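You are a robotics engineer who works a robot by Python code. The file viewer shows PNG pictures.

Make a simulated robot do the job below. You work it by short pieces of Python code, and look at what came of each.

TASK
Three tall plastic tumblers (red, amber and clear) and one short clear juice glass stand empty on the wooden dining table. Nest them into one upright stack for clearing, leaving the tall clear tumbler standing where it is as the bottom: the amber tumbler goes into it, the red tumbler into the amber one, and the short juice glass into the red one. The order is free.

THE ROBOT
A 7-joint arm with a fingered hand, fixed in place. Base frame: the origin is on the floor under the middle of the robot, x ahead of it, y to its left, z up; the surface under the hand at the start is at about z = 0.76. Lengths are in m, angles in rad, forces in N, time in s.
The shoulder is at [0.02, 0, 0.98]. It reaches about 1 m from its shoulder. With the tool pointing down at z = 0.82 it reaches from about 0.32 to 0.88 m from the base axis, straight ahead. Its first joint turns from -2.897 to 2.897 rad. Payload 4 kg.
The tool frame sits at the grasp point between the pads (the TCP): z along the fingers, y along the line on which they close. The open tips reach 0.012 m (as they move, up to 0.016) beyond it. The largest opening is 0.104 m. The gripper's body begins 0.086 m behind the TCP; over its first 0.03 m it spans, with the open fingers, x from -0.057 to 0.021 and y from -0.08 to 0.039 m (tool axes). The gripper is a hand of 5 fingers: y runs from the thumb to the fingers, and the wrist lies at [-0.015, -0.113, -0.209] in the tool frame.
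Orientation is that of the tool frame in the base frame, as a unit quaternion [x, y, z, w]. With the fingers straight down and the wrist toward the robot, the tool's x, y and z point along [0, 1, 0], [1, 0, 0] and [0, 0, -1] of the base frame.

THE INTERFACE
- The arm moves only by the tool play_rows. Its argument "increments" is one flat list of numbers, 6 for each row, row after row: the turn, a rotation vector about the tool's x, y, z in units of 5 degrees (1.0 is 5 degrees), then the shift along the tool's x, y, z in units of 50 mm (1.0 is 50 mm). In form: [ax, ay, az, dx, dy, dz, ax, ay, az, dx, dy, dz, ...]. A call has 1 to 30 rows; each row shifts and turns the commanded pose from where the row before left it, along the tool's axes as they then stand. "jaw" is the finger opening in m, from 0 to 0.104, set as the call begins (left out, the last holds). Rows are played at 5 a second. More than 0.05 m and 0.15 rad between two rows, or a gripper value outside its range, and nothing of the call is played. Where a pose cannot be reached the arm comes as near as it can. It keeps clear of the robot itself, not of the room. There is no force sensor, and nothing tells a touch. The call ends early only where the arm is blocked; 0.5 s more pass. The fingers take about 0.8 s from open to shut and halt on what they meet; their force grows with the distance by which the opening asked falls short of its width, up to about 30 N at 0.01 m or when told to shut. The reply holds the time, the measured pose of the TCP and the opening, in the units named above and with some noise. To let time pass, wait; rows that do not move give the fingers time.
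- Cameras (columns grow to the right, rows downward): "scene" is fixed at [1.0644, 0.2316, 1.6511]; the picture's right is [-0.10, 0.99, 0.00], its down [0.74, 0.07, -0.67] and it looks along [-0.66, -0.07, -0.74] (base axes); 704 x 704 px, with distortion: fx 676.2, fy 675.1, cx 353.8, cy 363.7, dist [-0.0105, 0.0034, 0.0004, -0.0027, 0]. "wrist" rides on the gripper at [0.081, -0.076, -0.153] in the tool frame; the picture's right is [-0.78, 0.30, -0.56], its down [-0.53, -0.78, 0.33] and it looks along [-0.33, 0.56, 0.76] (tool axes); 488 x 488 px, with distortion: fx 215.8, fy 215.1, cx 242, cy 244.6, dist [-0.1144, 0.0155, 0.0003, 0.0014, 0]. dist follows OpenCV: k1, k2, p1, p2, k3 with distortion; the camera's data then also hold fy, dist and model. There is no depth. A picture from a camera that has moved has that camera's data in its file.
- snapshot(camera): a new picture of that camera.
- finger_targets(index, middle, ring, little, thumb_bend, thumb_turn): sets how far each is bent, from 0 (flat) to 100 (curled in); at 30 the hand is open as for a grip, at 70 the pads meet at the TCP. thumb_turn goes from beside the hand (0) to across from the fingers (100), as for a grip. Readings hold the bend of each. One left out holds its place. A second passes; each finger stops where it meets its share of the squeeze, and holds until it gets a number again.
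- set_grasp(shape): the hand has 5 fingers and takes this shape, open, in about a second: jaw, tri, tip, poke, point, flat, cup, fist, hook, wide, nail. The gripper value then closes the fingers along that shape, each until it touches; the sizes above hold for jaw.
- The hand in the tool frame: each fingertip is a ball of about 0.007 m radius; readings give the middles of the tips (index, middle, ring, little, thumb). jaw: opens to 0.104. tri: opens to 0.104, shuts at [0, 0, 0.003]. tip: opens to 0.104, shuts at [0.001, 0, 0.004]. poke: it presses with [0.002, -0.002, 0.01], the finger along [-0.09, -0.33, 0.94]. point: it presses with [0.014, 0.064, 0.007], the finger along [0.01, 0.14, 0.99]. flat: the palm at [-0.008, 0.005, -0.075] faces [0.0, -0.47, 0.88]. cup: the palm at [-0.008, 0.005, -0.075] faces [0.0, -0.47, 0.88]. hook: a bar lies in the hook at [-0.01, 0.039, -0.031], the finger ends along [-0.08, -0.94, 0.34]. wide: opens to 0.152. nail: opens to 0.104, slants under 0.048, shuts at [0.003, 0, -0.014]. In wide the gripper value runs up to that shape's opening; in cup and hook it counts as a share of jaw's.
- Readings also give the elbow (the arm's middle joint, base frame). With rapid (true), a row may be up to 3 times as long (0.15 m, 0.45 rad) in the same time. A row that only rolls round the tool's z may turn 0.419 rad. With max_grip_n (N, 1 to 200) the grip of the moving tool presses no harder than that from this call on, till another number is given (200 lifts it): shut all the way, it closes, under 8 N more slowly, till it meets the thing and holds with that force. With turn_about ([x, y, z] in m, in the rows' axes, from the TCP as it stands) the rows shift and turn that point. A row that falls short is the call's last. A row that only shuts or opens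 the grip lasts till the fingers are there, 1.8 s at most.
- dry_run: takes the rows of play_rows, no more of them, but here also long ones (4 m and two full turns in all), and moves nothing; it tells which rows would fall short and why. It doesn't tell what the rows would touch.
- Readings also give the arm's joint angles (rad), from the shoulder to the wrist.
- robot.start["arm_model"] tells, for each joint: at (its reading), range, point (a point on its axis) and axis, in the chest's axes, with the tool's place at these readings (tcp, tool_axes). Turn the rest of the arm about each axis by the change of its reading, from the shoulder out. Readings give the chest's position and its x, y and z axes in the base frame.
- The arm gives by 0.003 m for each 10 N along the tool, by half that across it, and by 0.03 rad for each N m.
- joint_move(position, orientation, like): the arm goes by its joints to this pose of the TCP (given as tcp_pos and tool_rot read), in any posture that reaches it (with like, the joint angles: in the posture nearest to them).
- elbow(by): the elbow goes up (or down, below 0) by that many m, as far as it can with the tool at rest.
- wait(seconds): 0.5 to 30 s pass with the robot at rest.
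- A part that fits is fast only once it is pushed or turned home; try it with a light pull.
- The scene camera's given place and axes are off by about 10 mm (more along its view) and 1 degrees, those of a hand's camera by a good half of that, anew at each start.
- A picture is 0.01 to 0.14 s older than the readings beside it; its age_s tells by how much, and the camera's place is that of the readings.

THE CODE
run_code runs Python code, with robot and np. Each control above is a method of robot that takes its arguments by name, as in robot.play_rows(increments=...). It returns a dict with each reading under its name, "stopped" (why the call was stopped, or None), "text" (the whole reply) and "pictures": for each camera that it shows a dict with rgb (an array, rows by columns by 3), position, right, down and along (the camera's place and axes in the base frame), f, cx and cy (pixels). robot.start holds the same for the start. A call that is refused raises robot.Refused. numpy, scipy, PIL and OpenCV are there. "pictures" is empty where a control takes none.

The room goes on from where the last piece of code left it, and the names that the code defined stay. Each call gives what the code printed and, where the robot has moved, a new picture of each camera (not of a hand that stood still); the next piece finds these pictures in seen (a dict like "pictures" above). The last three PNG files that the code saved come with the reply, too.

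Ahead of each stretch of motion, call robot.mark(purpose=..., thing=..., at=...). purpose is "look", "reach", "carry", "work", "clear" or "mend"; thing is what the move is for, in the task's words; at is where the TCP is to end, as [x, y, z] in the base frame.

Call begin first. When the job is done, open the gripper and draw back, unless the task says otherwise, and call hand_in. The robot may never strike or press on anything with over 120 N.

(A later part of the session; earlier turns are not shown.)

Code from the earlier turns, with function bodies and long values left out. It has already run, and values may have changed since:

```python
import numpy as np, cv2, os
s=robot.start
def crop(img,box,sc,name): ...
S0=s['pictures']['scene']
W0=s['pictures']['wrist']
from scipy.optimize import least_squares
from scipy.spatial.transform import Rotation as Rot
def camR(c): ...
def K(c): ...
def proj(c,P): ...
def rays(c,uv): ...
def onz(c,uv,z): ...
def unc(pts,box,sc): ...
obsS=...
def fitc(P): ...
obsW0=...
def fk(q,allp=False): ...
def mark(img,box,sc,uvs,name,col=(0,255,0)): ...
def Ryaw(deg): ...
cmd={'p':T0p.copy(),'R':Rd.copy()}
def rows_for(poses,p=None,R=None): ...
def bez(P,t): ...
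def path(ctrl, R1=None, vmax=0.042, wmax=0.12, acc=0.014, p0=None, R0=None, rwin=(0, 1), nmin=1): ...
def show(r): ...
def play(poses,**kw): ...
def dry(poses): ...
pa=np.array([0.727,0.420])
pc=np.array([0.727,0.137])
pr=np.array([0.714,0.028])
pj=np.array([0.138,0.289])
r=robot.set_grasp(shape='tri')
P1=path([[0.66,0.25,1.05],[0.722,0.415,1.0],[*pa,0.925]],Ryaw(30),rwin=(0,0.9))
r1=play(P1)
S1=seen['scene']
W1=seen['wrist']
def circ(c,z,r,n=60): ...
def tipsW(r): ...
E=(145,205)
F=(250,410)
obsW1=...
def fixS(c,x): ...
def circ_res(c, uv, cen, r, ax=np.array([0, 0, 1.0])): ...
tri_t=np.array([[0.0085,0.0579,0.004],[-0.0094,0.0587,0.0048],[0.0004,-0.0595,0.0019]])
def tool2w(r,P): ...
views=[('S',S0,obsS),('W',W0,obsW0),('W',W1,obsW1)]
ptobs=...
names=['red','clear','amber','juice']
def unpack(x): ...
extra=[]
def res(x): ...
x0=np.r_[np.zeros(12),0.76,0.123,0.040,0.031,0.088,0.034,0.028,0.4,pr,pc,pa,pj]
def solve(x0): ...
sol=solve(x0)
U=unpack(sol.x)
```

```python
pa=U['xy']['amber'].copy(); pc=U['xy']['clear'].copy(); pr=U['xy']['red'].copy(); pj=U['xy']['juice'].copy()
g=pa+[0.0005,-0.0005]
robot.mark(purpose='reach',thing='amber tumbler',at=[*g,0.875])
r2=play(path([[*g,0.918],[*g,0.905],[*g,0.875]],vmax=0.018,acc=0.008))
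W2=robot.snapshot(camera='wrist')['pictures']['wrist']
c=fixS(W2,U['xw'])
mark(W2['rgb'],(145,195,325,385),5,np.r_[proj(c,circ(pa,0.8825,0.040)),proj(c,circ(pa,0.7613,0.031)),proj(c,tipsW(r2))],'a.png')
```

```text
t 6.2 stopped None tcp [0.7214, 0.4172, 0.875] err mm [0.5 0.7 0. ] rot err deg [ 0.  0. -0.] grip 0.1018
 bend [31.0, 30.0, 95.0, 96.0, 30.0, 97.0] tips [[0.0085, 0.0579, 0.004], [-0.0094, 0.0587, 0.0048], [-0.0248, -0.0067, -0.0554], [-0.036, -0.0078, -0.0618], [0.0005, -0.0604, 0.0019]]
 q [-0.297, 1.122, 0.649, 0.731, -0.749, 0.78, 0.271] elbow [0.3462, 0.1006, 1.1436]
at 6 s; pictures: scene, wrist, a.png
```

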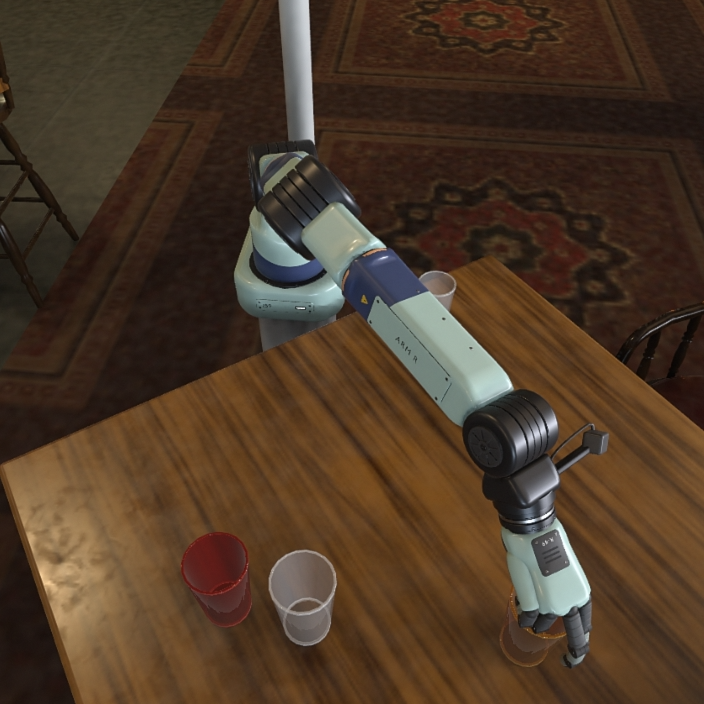

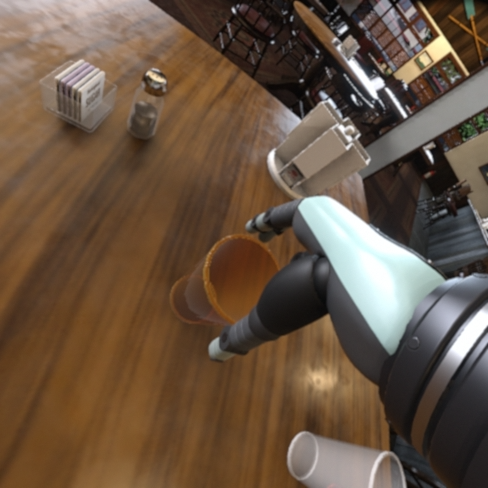

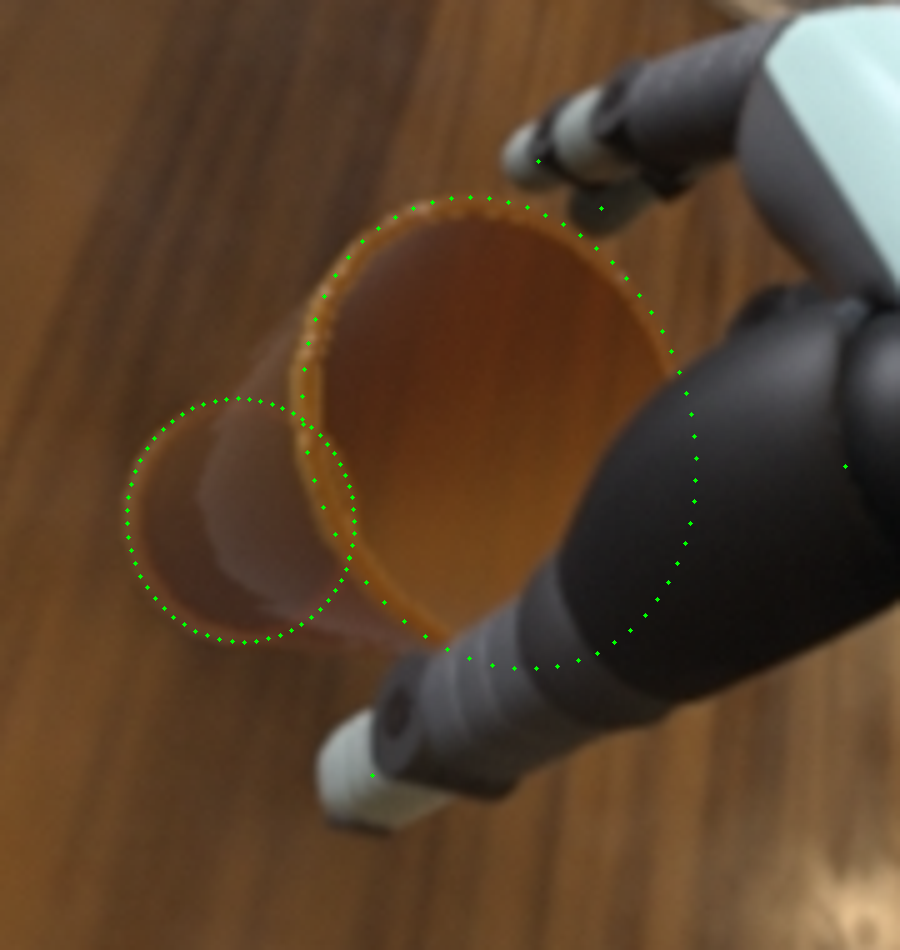

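```python
r3=play([(cmd['p'],cmd['R'])],jaw=0.0,max_grip_n=10)
W3=robot.snapshot(camera='wrist')['pictures']['wrist']
c=fixS(W3,U['xw'])
mark(W3['rgb'],(145,195,325,385),5,np.r_[proj(c,circ(pa,0.8825,0.040)),proj(c,circ(pa,0.7613,0.031)),proj(c,tipsW(r3))],'a.png')
S3=robot.snapshot(camera='scene')['pictures']['scene']
crop(S3['rgb'],(480,530,630,680),6,'b.png')
```

```text
t 7.9 stopped None tcp [0.7212, 0.4174, 0.8745] err mm [ 0.3  0.9 -0.5] rot err deg [ 0.  0. -0.] grip 0.0725
 bend [44.0, 44.0, 95.0, 96.0, 40.0, 99.0] tips [[0.0088, 0.0412, 0.0034], [-0.0096, 0.0408, 0.0043], [-0.0252, -0.007, -0.0556], [-0.0374, -0.0077, -0.0619], [0.0002, -0.0464, 0.0021]]
 q [-0.297, 1.124, 0.648, 0.731, -0.749, 0.78, 0.271] elbow [0.3454, 0.1009, 1.1448]
at 8 s; pictures: scene, wrist, a.png, b.png
```

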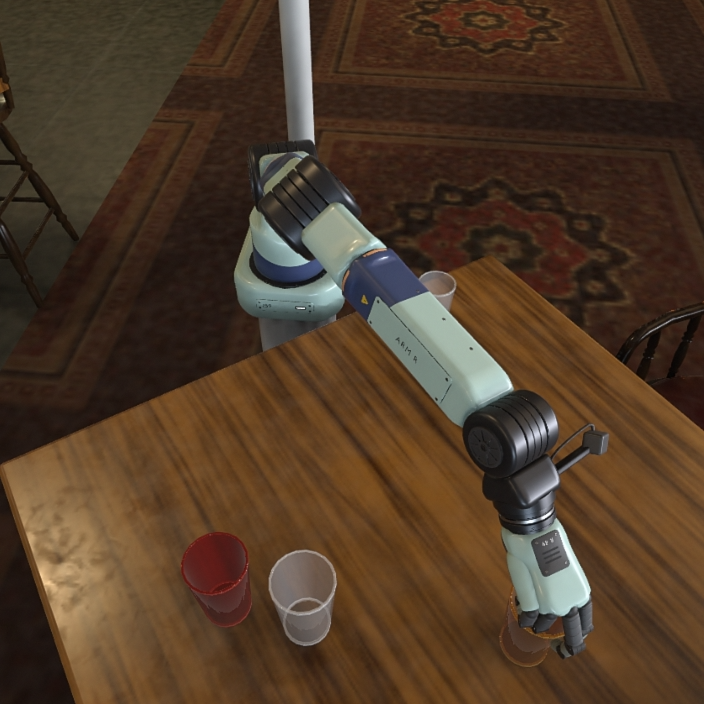

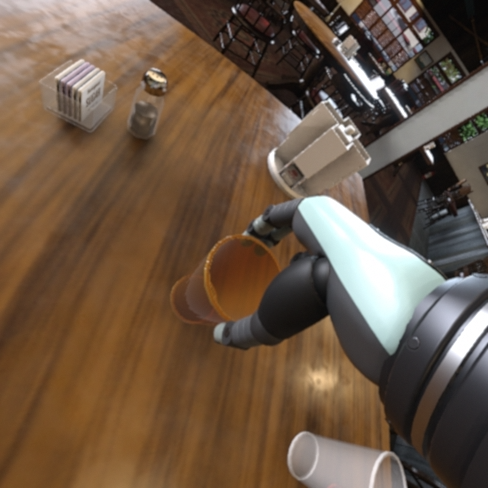

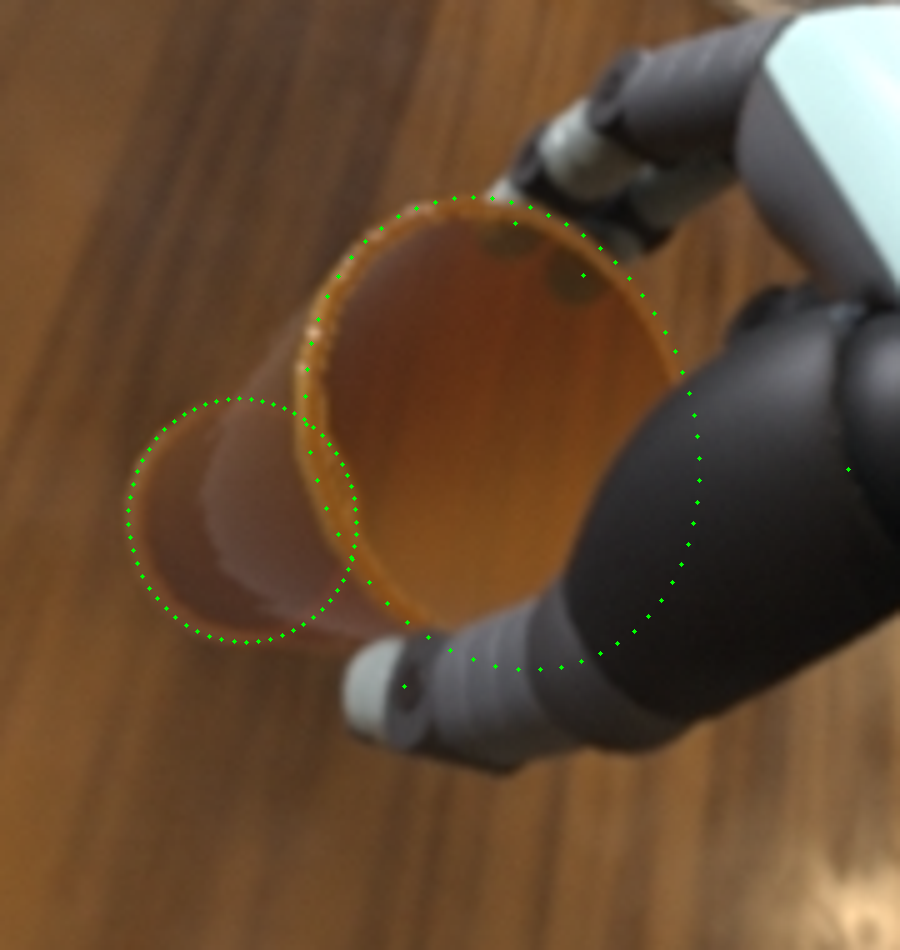

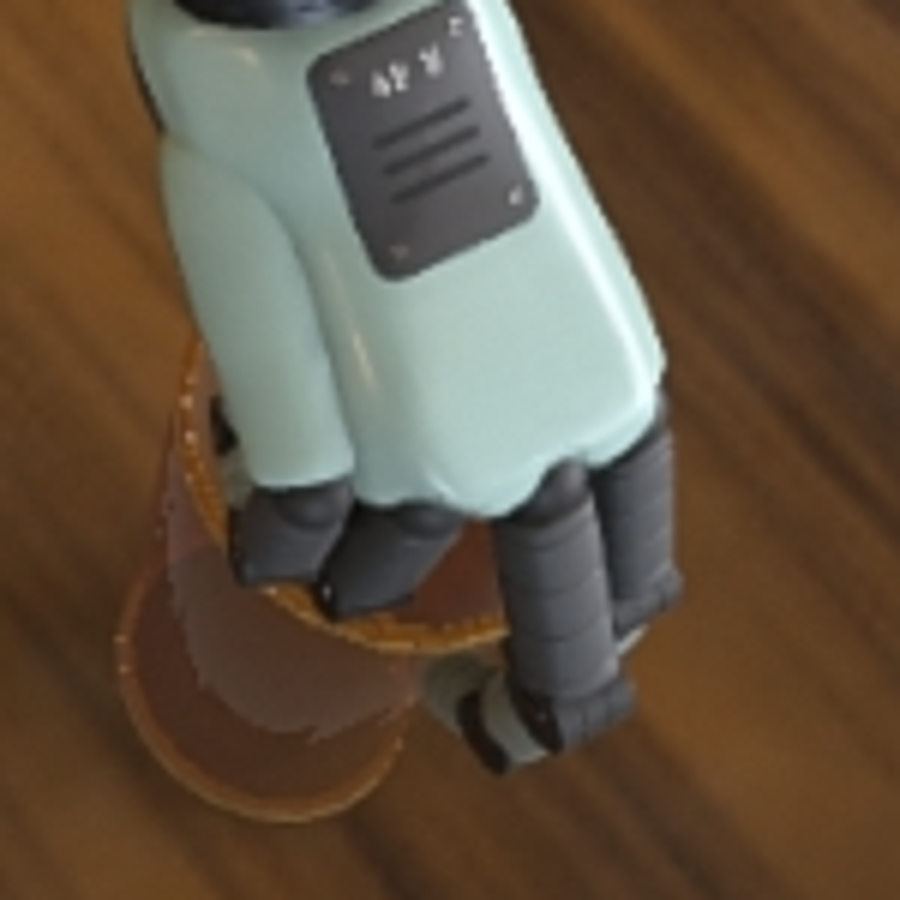

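```python
robot.mark(purpose='carry',thing='amber tumbler',at=[*pc,0.91])
g=pc+[0.001,0.0]
P=path([[*cmd['p'][:2],0.97],[0.715,0.36,1.05],[0.72,0.2,1.04],[*g,1.018]],Ryaw(10),vmax=0.034,acc=0.009,rwin=(0.1,0.95))
for p,_ in P: print(p.round(3), round(np.linalg.norm(p[:2]-pc),3), round(p[2]-0.1135,3))
d=robot.dry_run(increments=rows_for(P)); print(d['text'])
assert 'every row is in reach' in d['text']
assert all(p[2]-0.1135>0.897 for p,_ in P if np.linalg.norm(p[:2]-pc)<0.12)
r4=play(P)
```

```text
[0.721 0.416 0.884] 0.282 0.77
[0.721 0.415 0.901] 0.28 0.788
[0.72  0.409 0.927] 0.275 0.814
[0.72  0.395 0.957] 0.261 0.844
[0.719 0.374 0.983] 0.24 0.87
[0.719 0.348 1.003] 0.213 0.889
[0.719 0.317 1.017] 0.183 0.903
[0.719 0.285 1.026] 0.151 0.912
[0.719 0.252 1.03 ] 0.118 0.917
[0.72  0.219 1.031] 0.085 0.918
[0.721 0.186 1.029] 0.052 0.915
[0.722 0.16  1.025] 0.026 0.911
[0.722 0.143 1.021] 0.008 0.907
[0.723 0.134 1.018] 0.001 0.904
every row is in reach
fingertips at the last pose, as now bent (base frame): [[0.761, 0.15, 1.014], [0.765, 0.133, 1.014], [0.72, 0.109, 1.074], [0.721, 0.097, 1.08], [0.677, 0.126, 1.015]]
t 11.2 stopped None tcp [0.7225, 0.1352, 1.0192] err mm [-0.1  0.8  1.2] rot err deg [ 0.18 -0.15  0.07] grip 0.0691
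 bend [45.0, 44.0, 100.0, 100.0, 42.0, 100.0] tips [[0.0103, 0.0402, 0.0037], [-0.0074, 0.0396, 0.0035], [-0.025, -0.0046, -0.0659], [-0.0375, -0.0062, -0.0717], [-0.001, -0.0453, 0.0029]]
 q [0.185, 0.714, 0.663, 1.087, -0.59, 0.836, 0.291] elbow [0.2663, -0.0473, 1.2687]
at 11 s; pictures: scene, wrist
```

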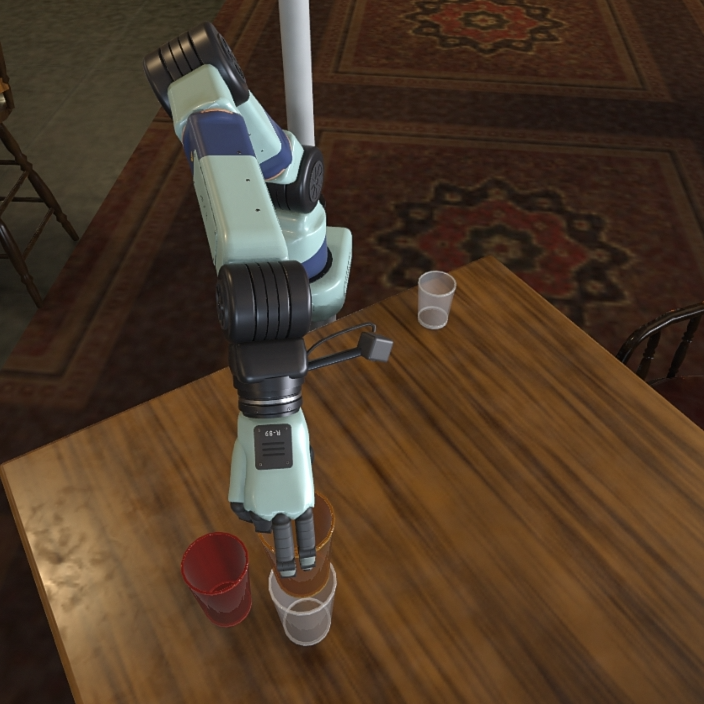

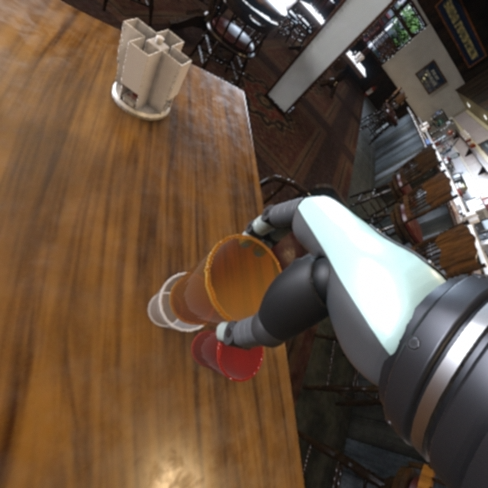

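```python
S4=seen['scene']; W4=seen['wrist']
cW=fixS(W4,U['xw']); cS=fixS(S4,U['xs'])
h=tool2w(r4,[0,-0.0015,0])[0]
def ov(c): return np.r_[proj(c,circ(pc,0.8825,0.040)),proj(c,circ(h,h[2]+0.008,0.040)),proj(c,circ(h,h[2]-0.1132,0.0307,30))]
mark(W4['rgb'],(135,220,295,390),6,ov(cW),'a.png')
mark(S4['rgb'],(245,480,355,655),6,ov(cS),'b.png')
crop(W4['rgb'],(135,220,295,390),6,'c.png')
```

```text
at 11 s; pictures: a.png, b.png, c.png
```

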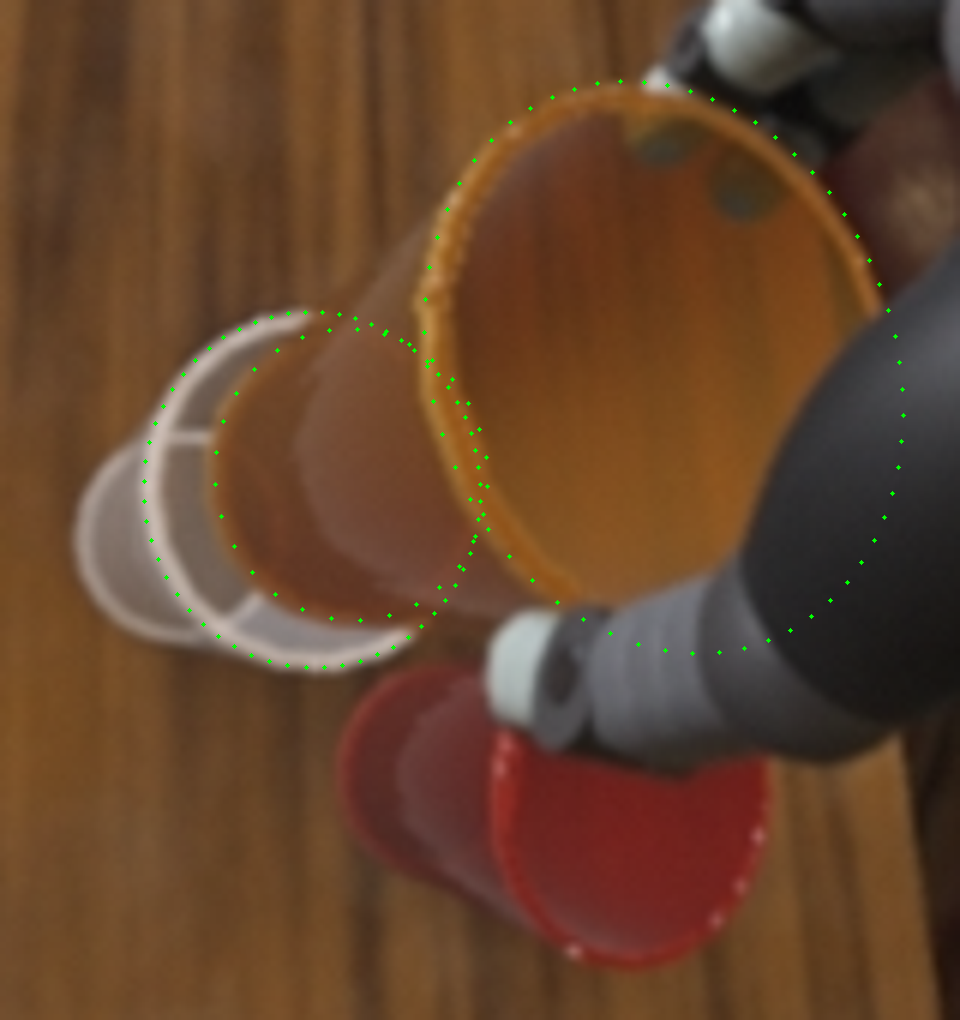

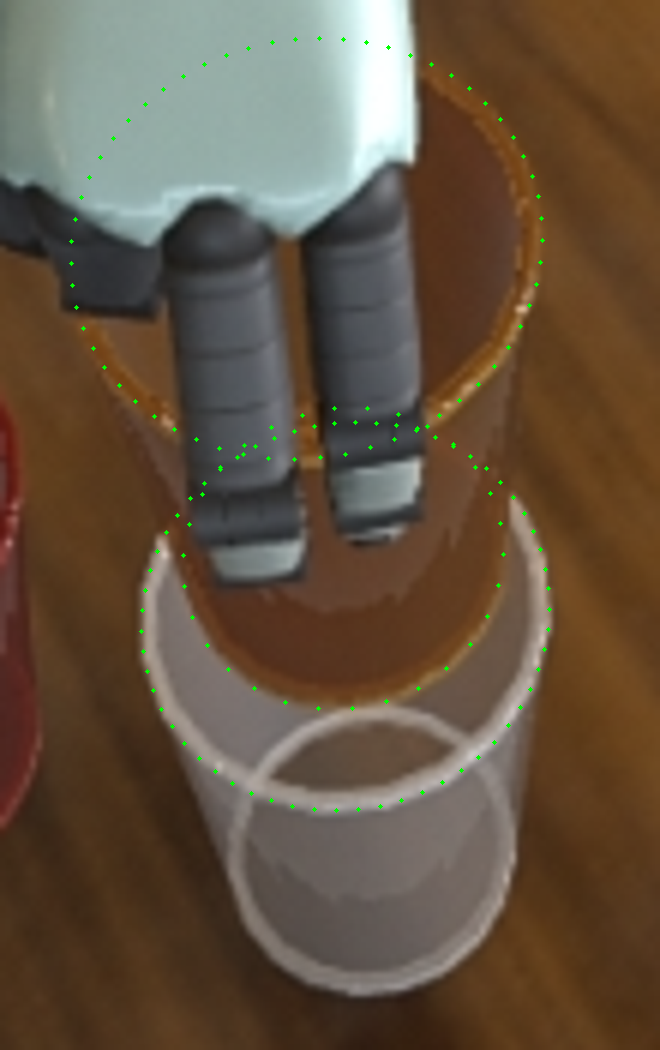

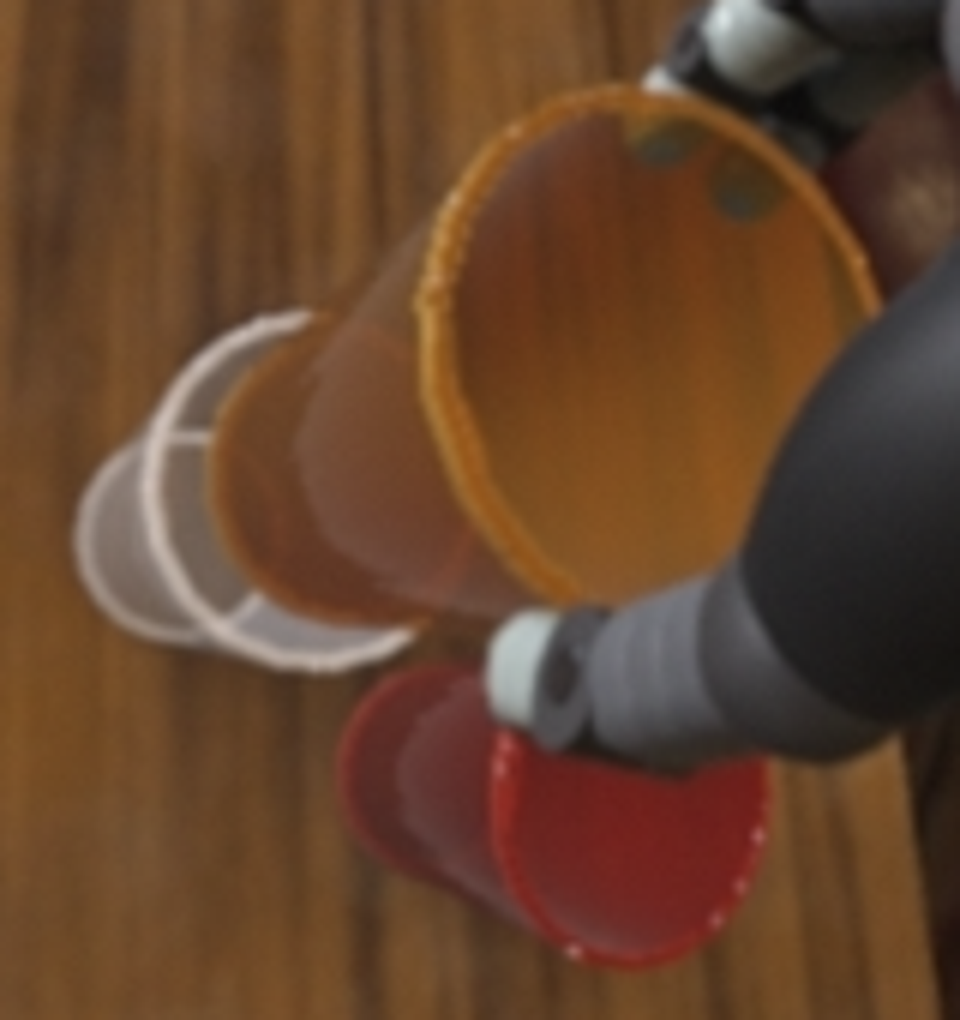

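```python
g=pc+Ryaw(10)[:2,1]*0.0015+[0,-0.0003]
def patchshift(a,b,box):
    A_=cv2.cvtColor(a,cv2.COLOR_RGB2GRAY).astype(np.float32); B_=cv2.cvtColor(b,cv2.COLOR_RGB2GRAY).astype(np.float32)
    x0,y0,x1,y1=box; T=A_[y0:y1,x0:x1]; I=B_[y0-8:y1+8,x0-8:x1+8]
    T=cv2.resize(T,None,fx=5,fy=5,interpolation=cv2.INTER_CUBIC); I=cv2.resize(I,None,fx=5,fy=5,interpolation=cv2.INTER_CUBIC)
    m=cv2.matchTemplate(I,T,cv2.TM_CCOEFF_NORMED); _,v,_,l=cv2.minMaxLoc(m); return np.array(l)/5-8,round(v,2)
r5=play(path([[*g,1.0],[*g,0.916]],vmax=0.018,acc=0.005))
W5=robot.snapshot(camera='wrist')['pictures']['wrist']; S5=robot.snapshot(camera='scene')['pictures']['scene']
print(patchshift(W4['rgb'],W5['rgb'],(202,255,220,310)))
h=tool2w(r5,[0,-0.0015,0])[0]
mark(W5['rgb'],(135,220,295,390),6,ov(fixS(W5,U['xw'])),'a.png')
crop(S5['rgb'],(245,500,355,655),6,'b.png')
crop(W5['rgb'],(135,220,295,390),6,'c.png')
```

```text
t 13.3 stopped None tcp [0.7246, 0.1348, 0.9207] err mm [1.5 0.5 4.7] rot err deg [ 0.2  -0.47 -0.34] grip 0.07
 bend [45.0, 46.0, 100.0, 100.0, 41.0, 99.0] tips [[0.0092, 0.0391, 0.0044], [-0.0095, 0.0391, 0.0044], [-0.025, -0.0046, -0.0659], [-0.0375, -0.0062, -0.0717], [-0.0004, -0.0451, 0.0033]]
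 q [0.173, 0.78, 0.593, 1.232, -0.679, 0.627, 0.405] elbow [0.2816, -0.0453, 1.2487]
(array([ 0. , -1.2]), 0.9)
at 13 s; pictures: scene, wrist, a.png, b.png, c.png
```

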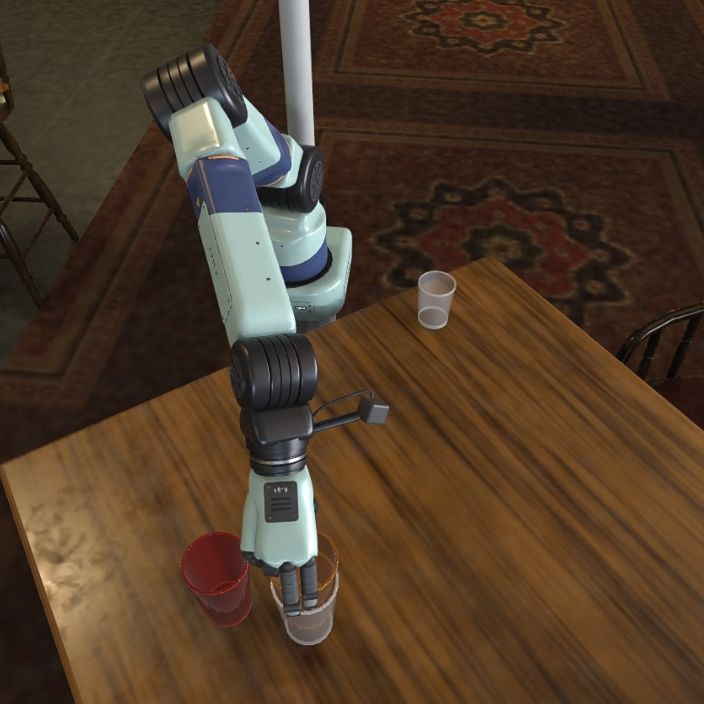

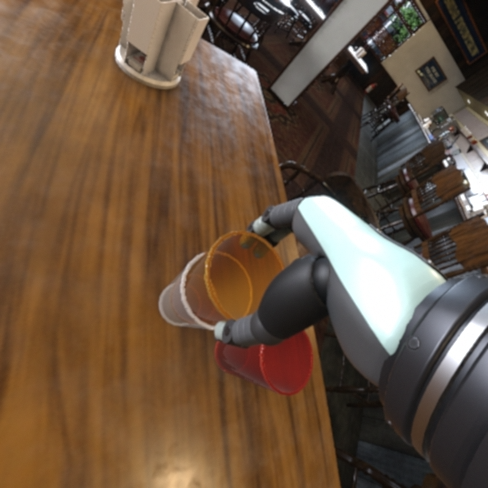

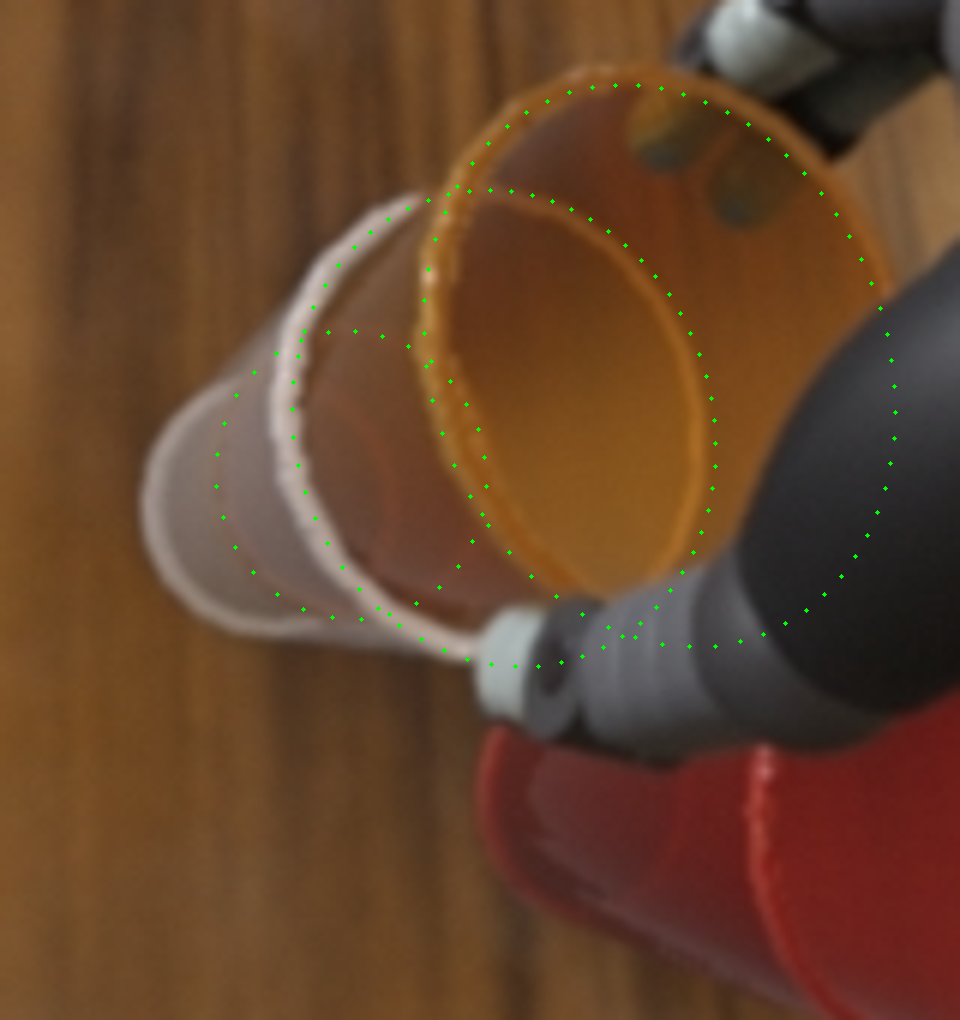

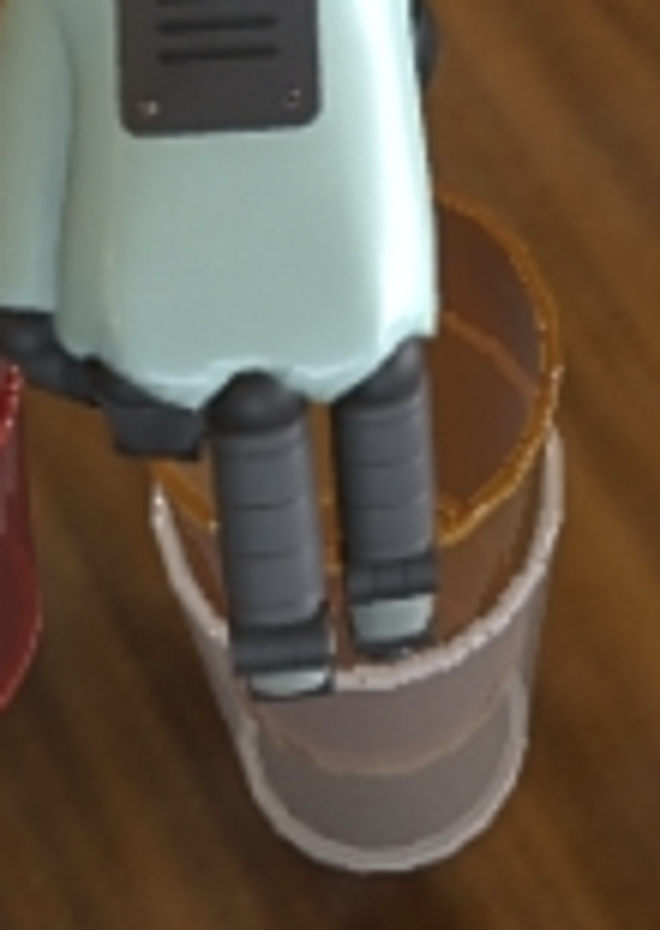

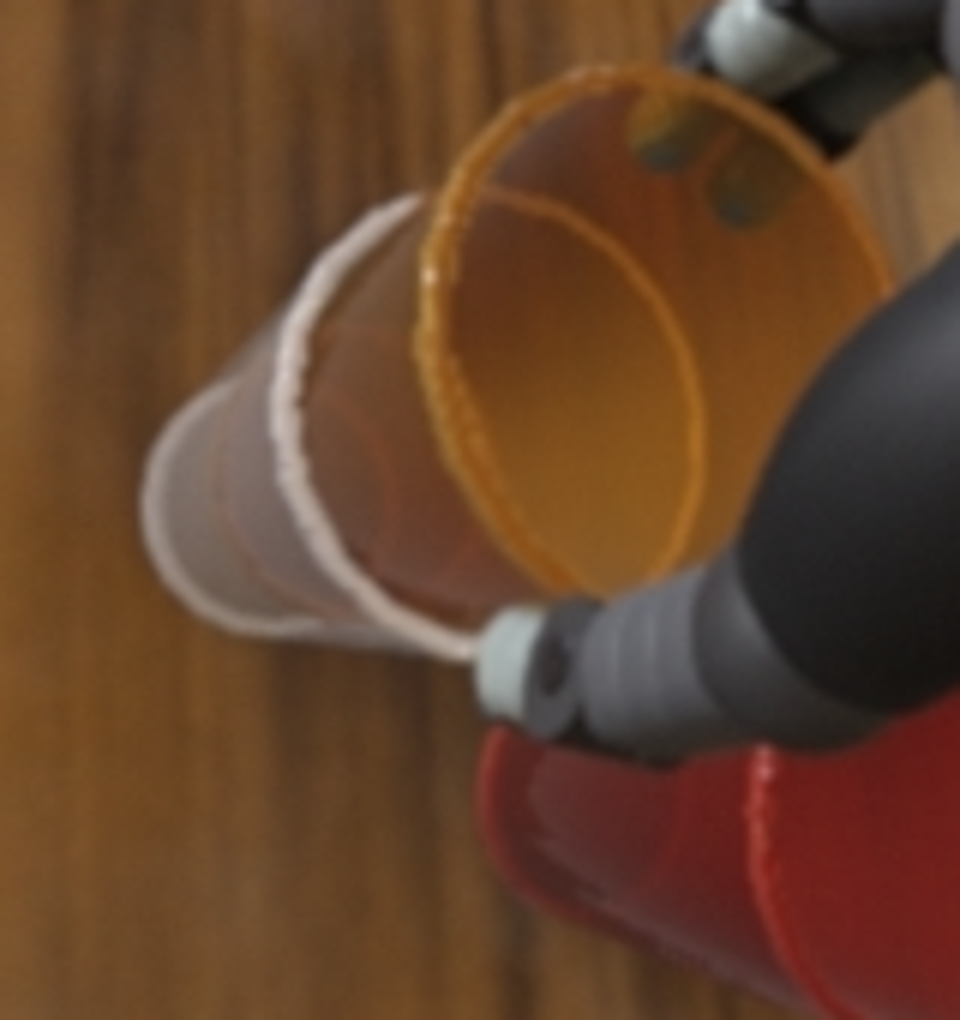

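```python
robot.mark(purpose='clear',thing='amber tumbler',at=[*g,0.97])
r6=play([(cmd['p']+[0,0,0.002],cmd['R']),(cmd['p']+[0,0,0.004],cmd['R'])],jaw=0.104)
W6=robot.snapshot(camera='wrist')['pictures']['wrist']; S6=robot.snapshot(camera='scene')['pictures']['scene']
crop(S6['rgb'],(245,500,355,655),6,'b.png')
crop(W6['rgb'],(135,200,325,400),5,'c.png')
```

```text
t 14.3 stopped None tcp [0.7222, 0.1335, 0.92] err mm [-0.9 -0.8  0. ] rot err deg [ 0.16  0.01 -0.18] grip 0.098
 bend [30.0, 30.0, 98.0, 99.0, 34.0, 97.0] tips [[0.0092, 0.0579, 0.0028], [-0.0089, 0.0605, 0.0047], [-0.0252, -0.0062, -0.0607], [-0.0366, -0.0079, -0.0662], [0.0018, -0.0589, 0.0027]]
 q [0.173, 0.782, 0.592, 1.234, -0.677, 0.632, 0.401] elbow [0.2842, -0.0452, 1.2499]
at 14 s; pictures: scene, wrist, b.png, c.png
```

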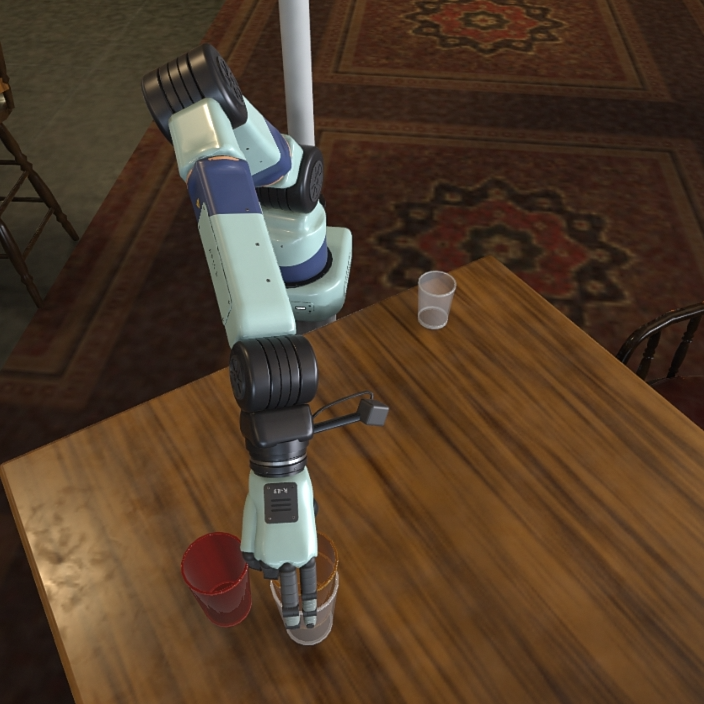

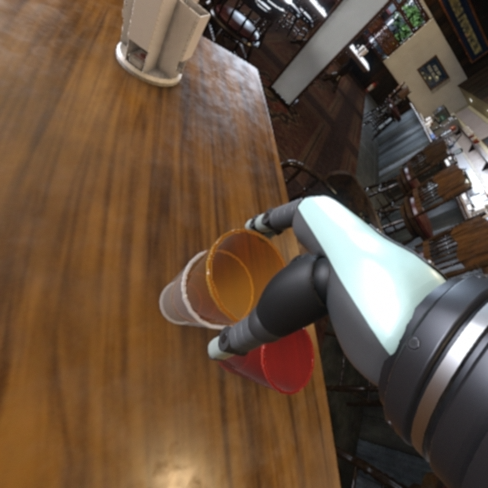

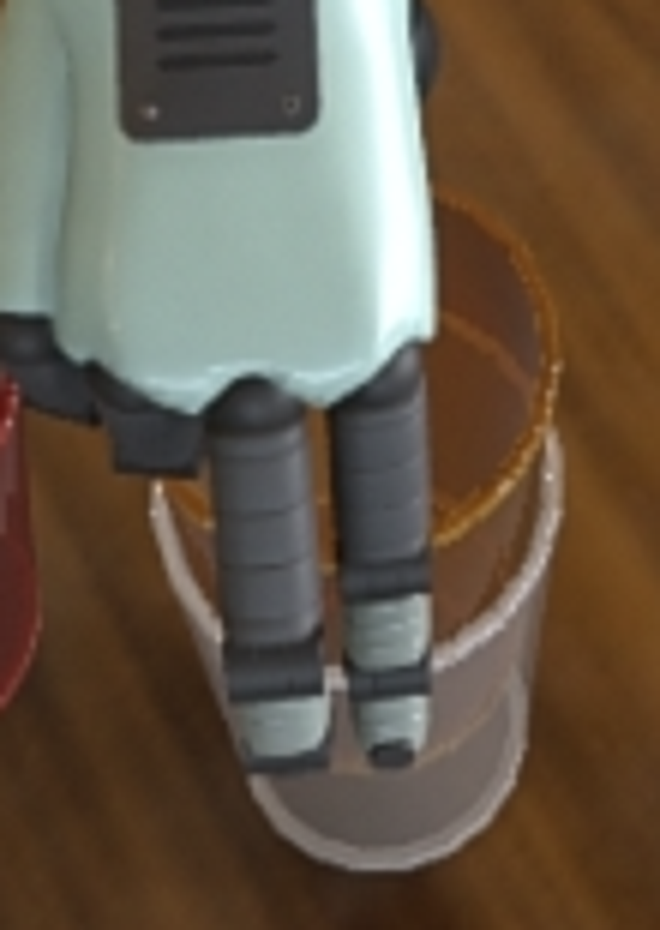

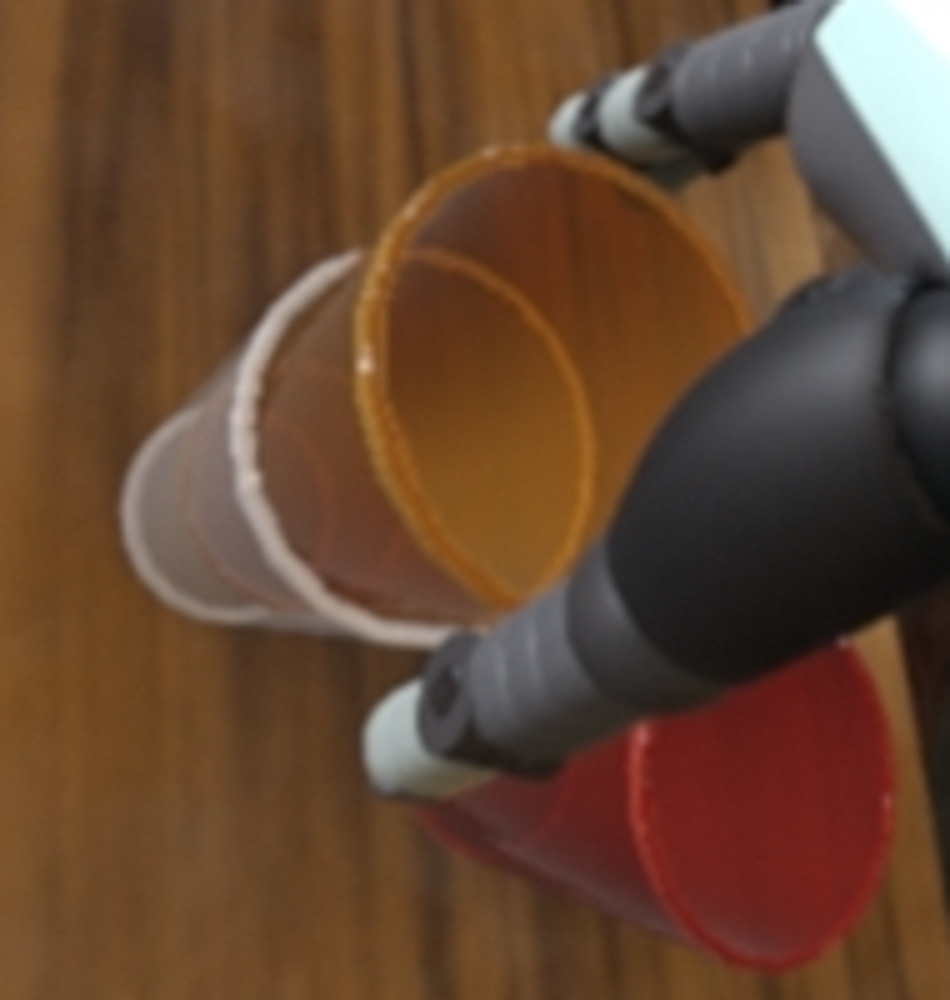

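```python
c=fixS(W6,U['xw'])
mark(W6['rgb'],(135,200,325,400),5,np.r_[proj(c,circ(pr,0.8825,0.040)),proj(c,circ(pc+[0,0.0025],0.8825,0.040)),proj(c,circ(pc+[0,0.0025],0.934,0.040))],'c.png')
c=fixS(S6,U['xs'])
mark(S6['rgb'],(170,510,355,655),5,np.r_[proj(c,circ(pr,0.8825,0.040)),proj(c,circ(pc+[0,0.0025],0.8825,0.040)),proj(c,circ(pc+[0,0.0025],0.934,0.040))],'b.png')
gr=pr+Ryaw(0)[:2,1]*0.0015
p_=cmd['p']
P=path([[*p_[:2],0.975],[*p_[:2],0.985],[*gr,0.995],[*gr,0.97],[*gr,0.94],[*gr,0.876]],Ryaw(0),vmax=0.026,acc=0.008,rwin=(0.15,0.75))
for p,_ in P: print(p.round(4), round(np.linalg.norm(p[:2]-pc),3), round(np.linalg.norm(p[:2]-gr),4))
```

```text
[0.7231 0.1343 0.9273] 0.001 0.1088
[0.723  0.1335 0.9418] 0.002 0.108
[0.722  0.1259 0.962 ] 0.009 0.1003
[0.7197 0.1065 0.9748] 0.028 0.0808
[0.7169 0.0834 0.9787] 0.051 0.0575
[0.7141 0.0601 0.9758] 0.075 0.0341
[0.7116 0.04   0.9641] 0.095 0.0138
[0.7103 0.0295 0.9432] 0.105 0.0032
[0.71   0.0267 0.9197] 0.108 0.0004
[0.71   0.0263 0.8979] 0.109 0.0
[0.71   0.0263 0.8833] 0.109 0.0
[0.71   0.0263 0.876 ] 0.109 0.0
at 14 s; pictures: c.png, b.png
```

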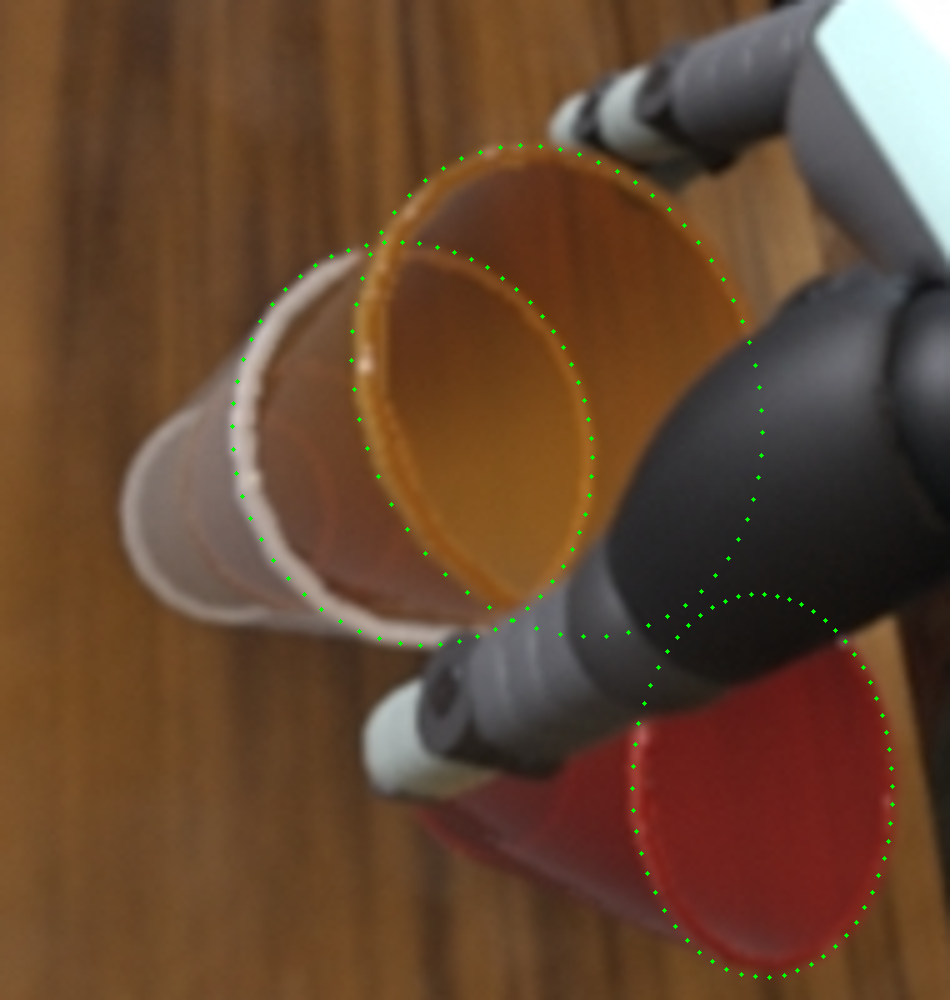

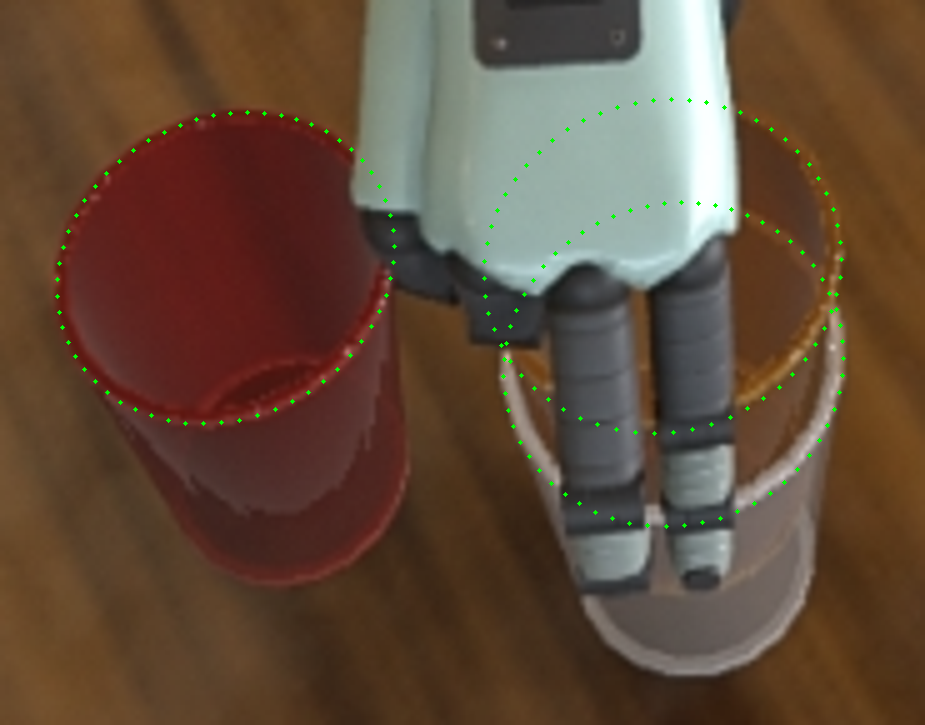

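```python
robot.mark(purpose='reach',thing='red tumbler',at=[*gr,0.876])
r7=play(P)
W7=robot.snapshot(camera='wrist')['pictures']['wrist']; S7=robot.snapshot(camera='scene')['pictures']['scene']
c=fixS(W7,U['xw']); ps=pc+[0,0.0025]
mark(W7['rgb'],(30,120,330,400),3,np.r_[proj(c,circ(pr,0.8825,0.040)),proj(c,circ(ps,0.8825,0.040)),proj(c,circ(ps,0.934,0.040)),proj(c,tipsW(r7))],'a.png')
c=fixS(S7,U['xs'])
mark(S7['rgb'],(245,510,365,655),7,np.r_[proj(c,circ(ps,0.7613,0.0307)),proj(c,circ(ps,0.8825,0.040)),proj(c,circ(ps,0.934,0.040))],'b.png')
```

```text
t 17.2 stopped None tcp [0.7115, 0.0259, 0.8754] err mm [ 1.5 -0.4 -0.6] rot err deg [ 0.24 -0.08 -0.  ] grip 0.1027
 bend [31.0, 30.0, 95.0, 96.0, 30.0, 97.0] tips [[0.0092, 0.0572, 0.0031], [-0.0091, 0.0589, 0.0041], [-0.0249, -0.0071, -0.0568], [-0.0361, -0.0088, -0.0621], [0.0003, -0.0592, 0.0023]]
 q [0.286, 0.75, 0.482, 1.381, -0.682, 0.487, 0.489] elbow [0.268, -0.0742, 1.2588]
at 17 s; pictures: scene, wrist, a.png, b.png
```

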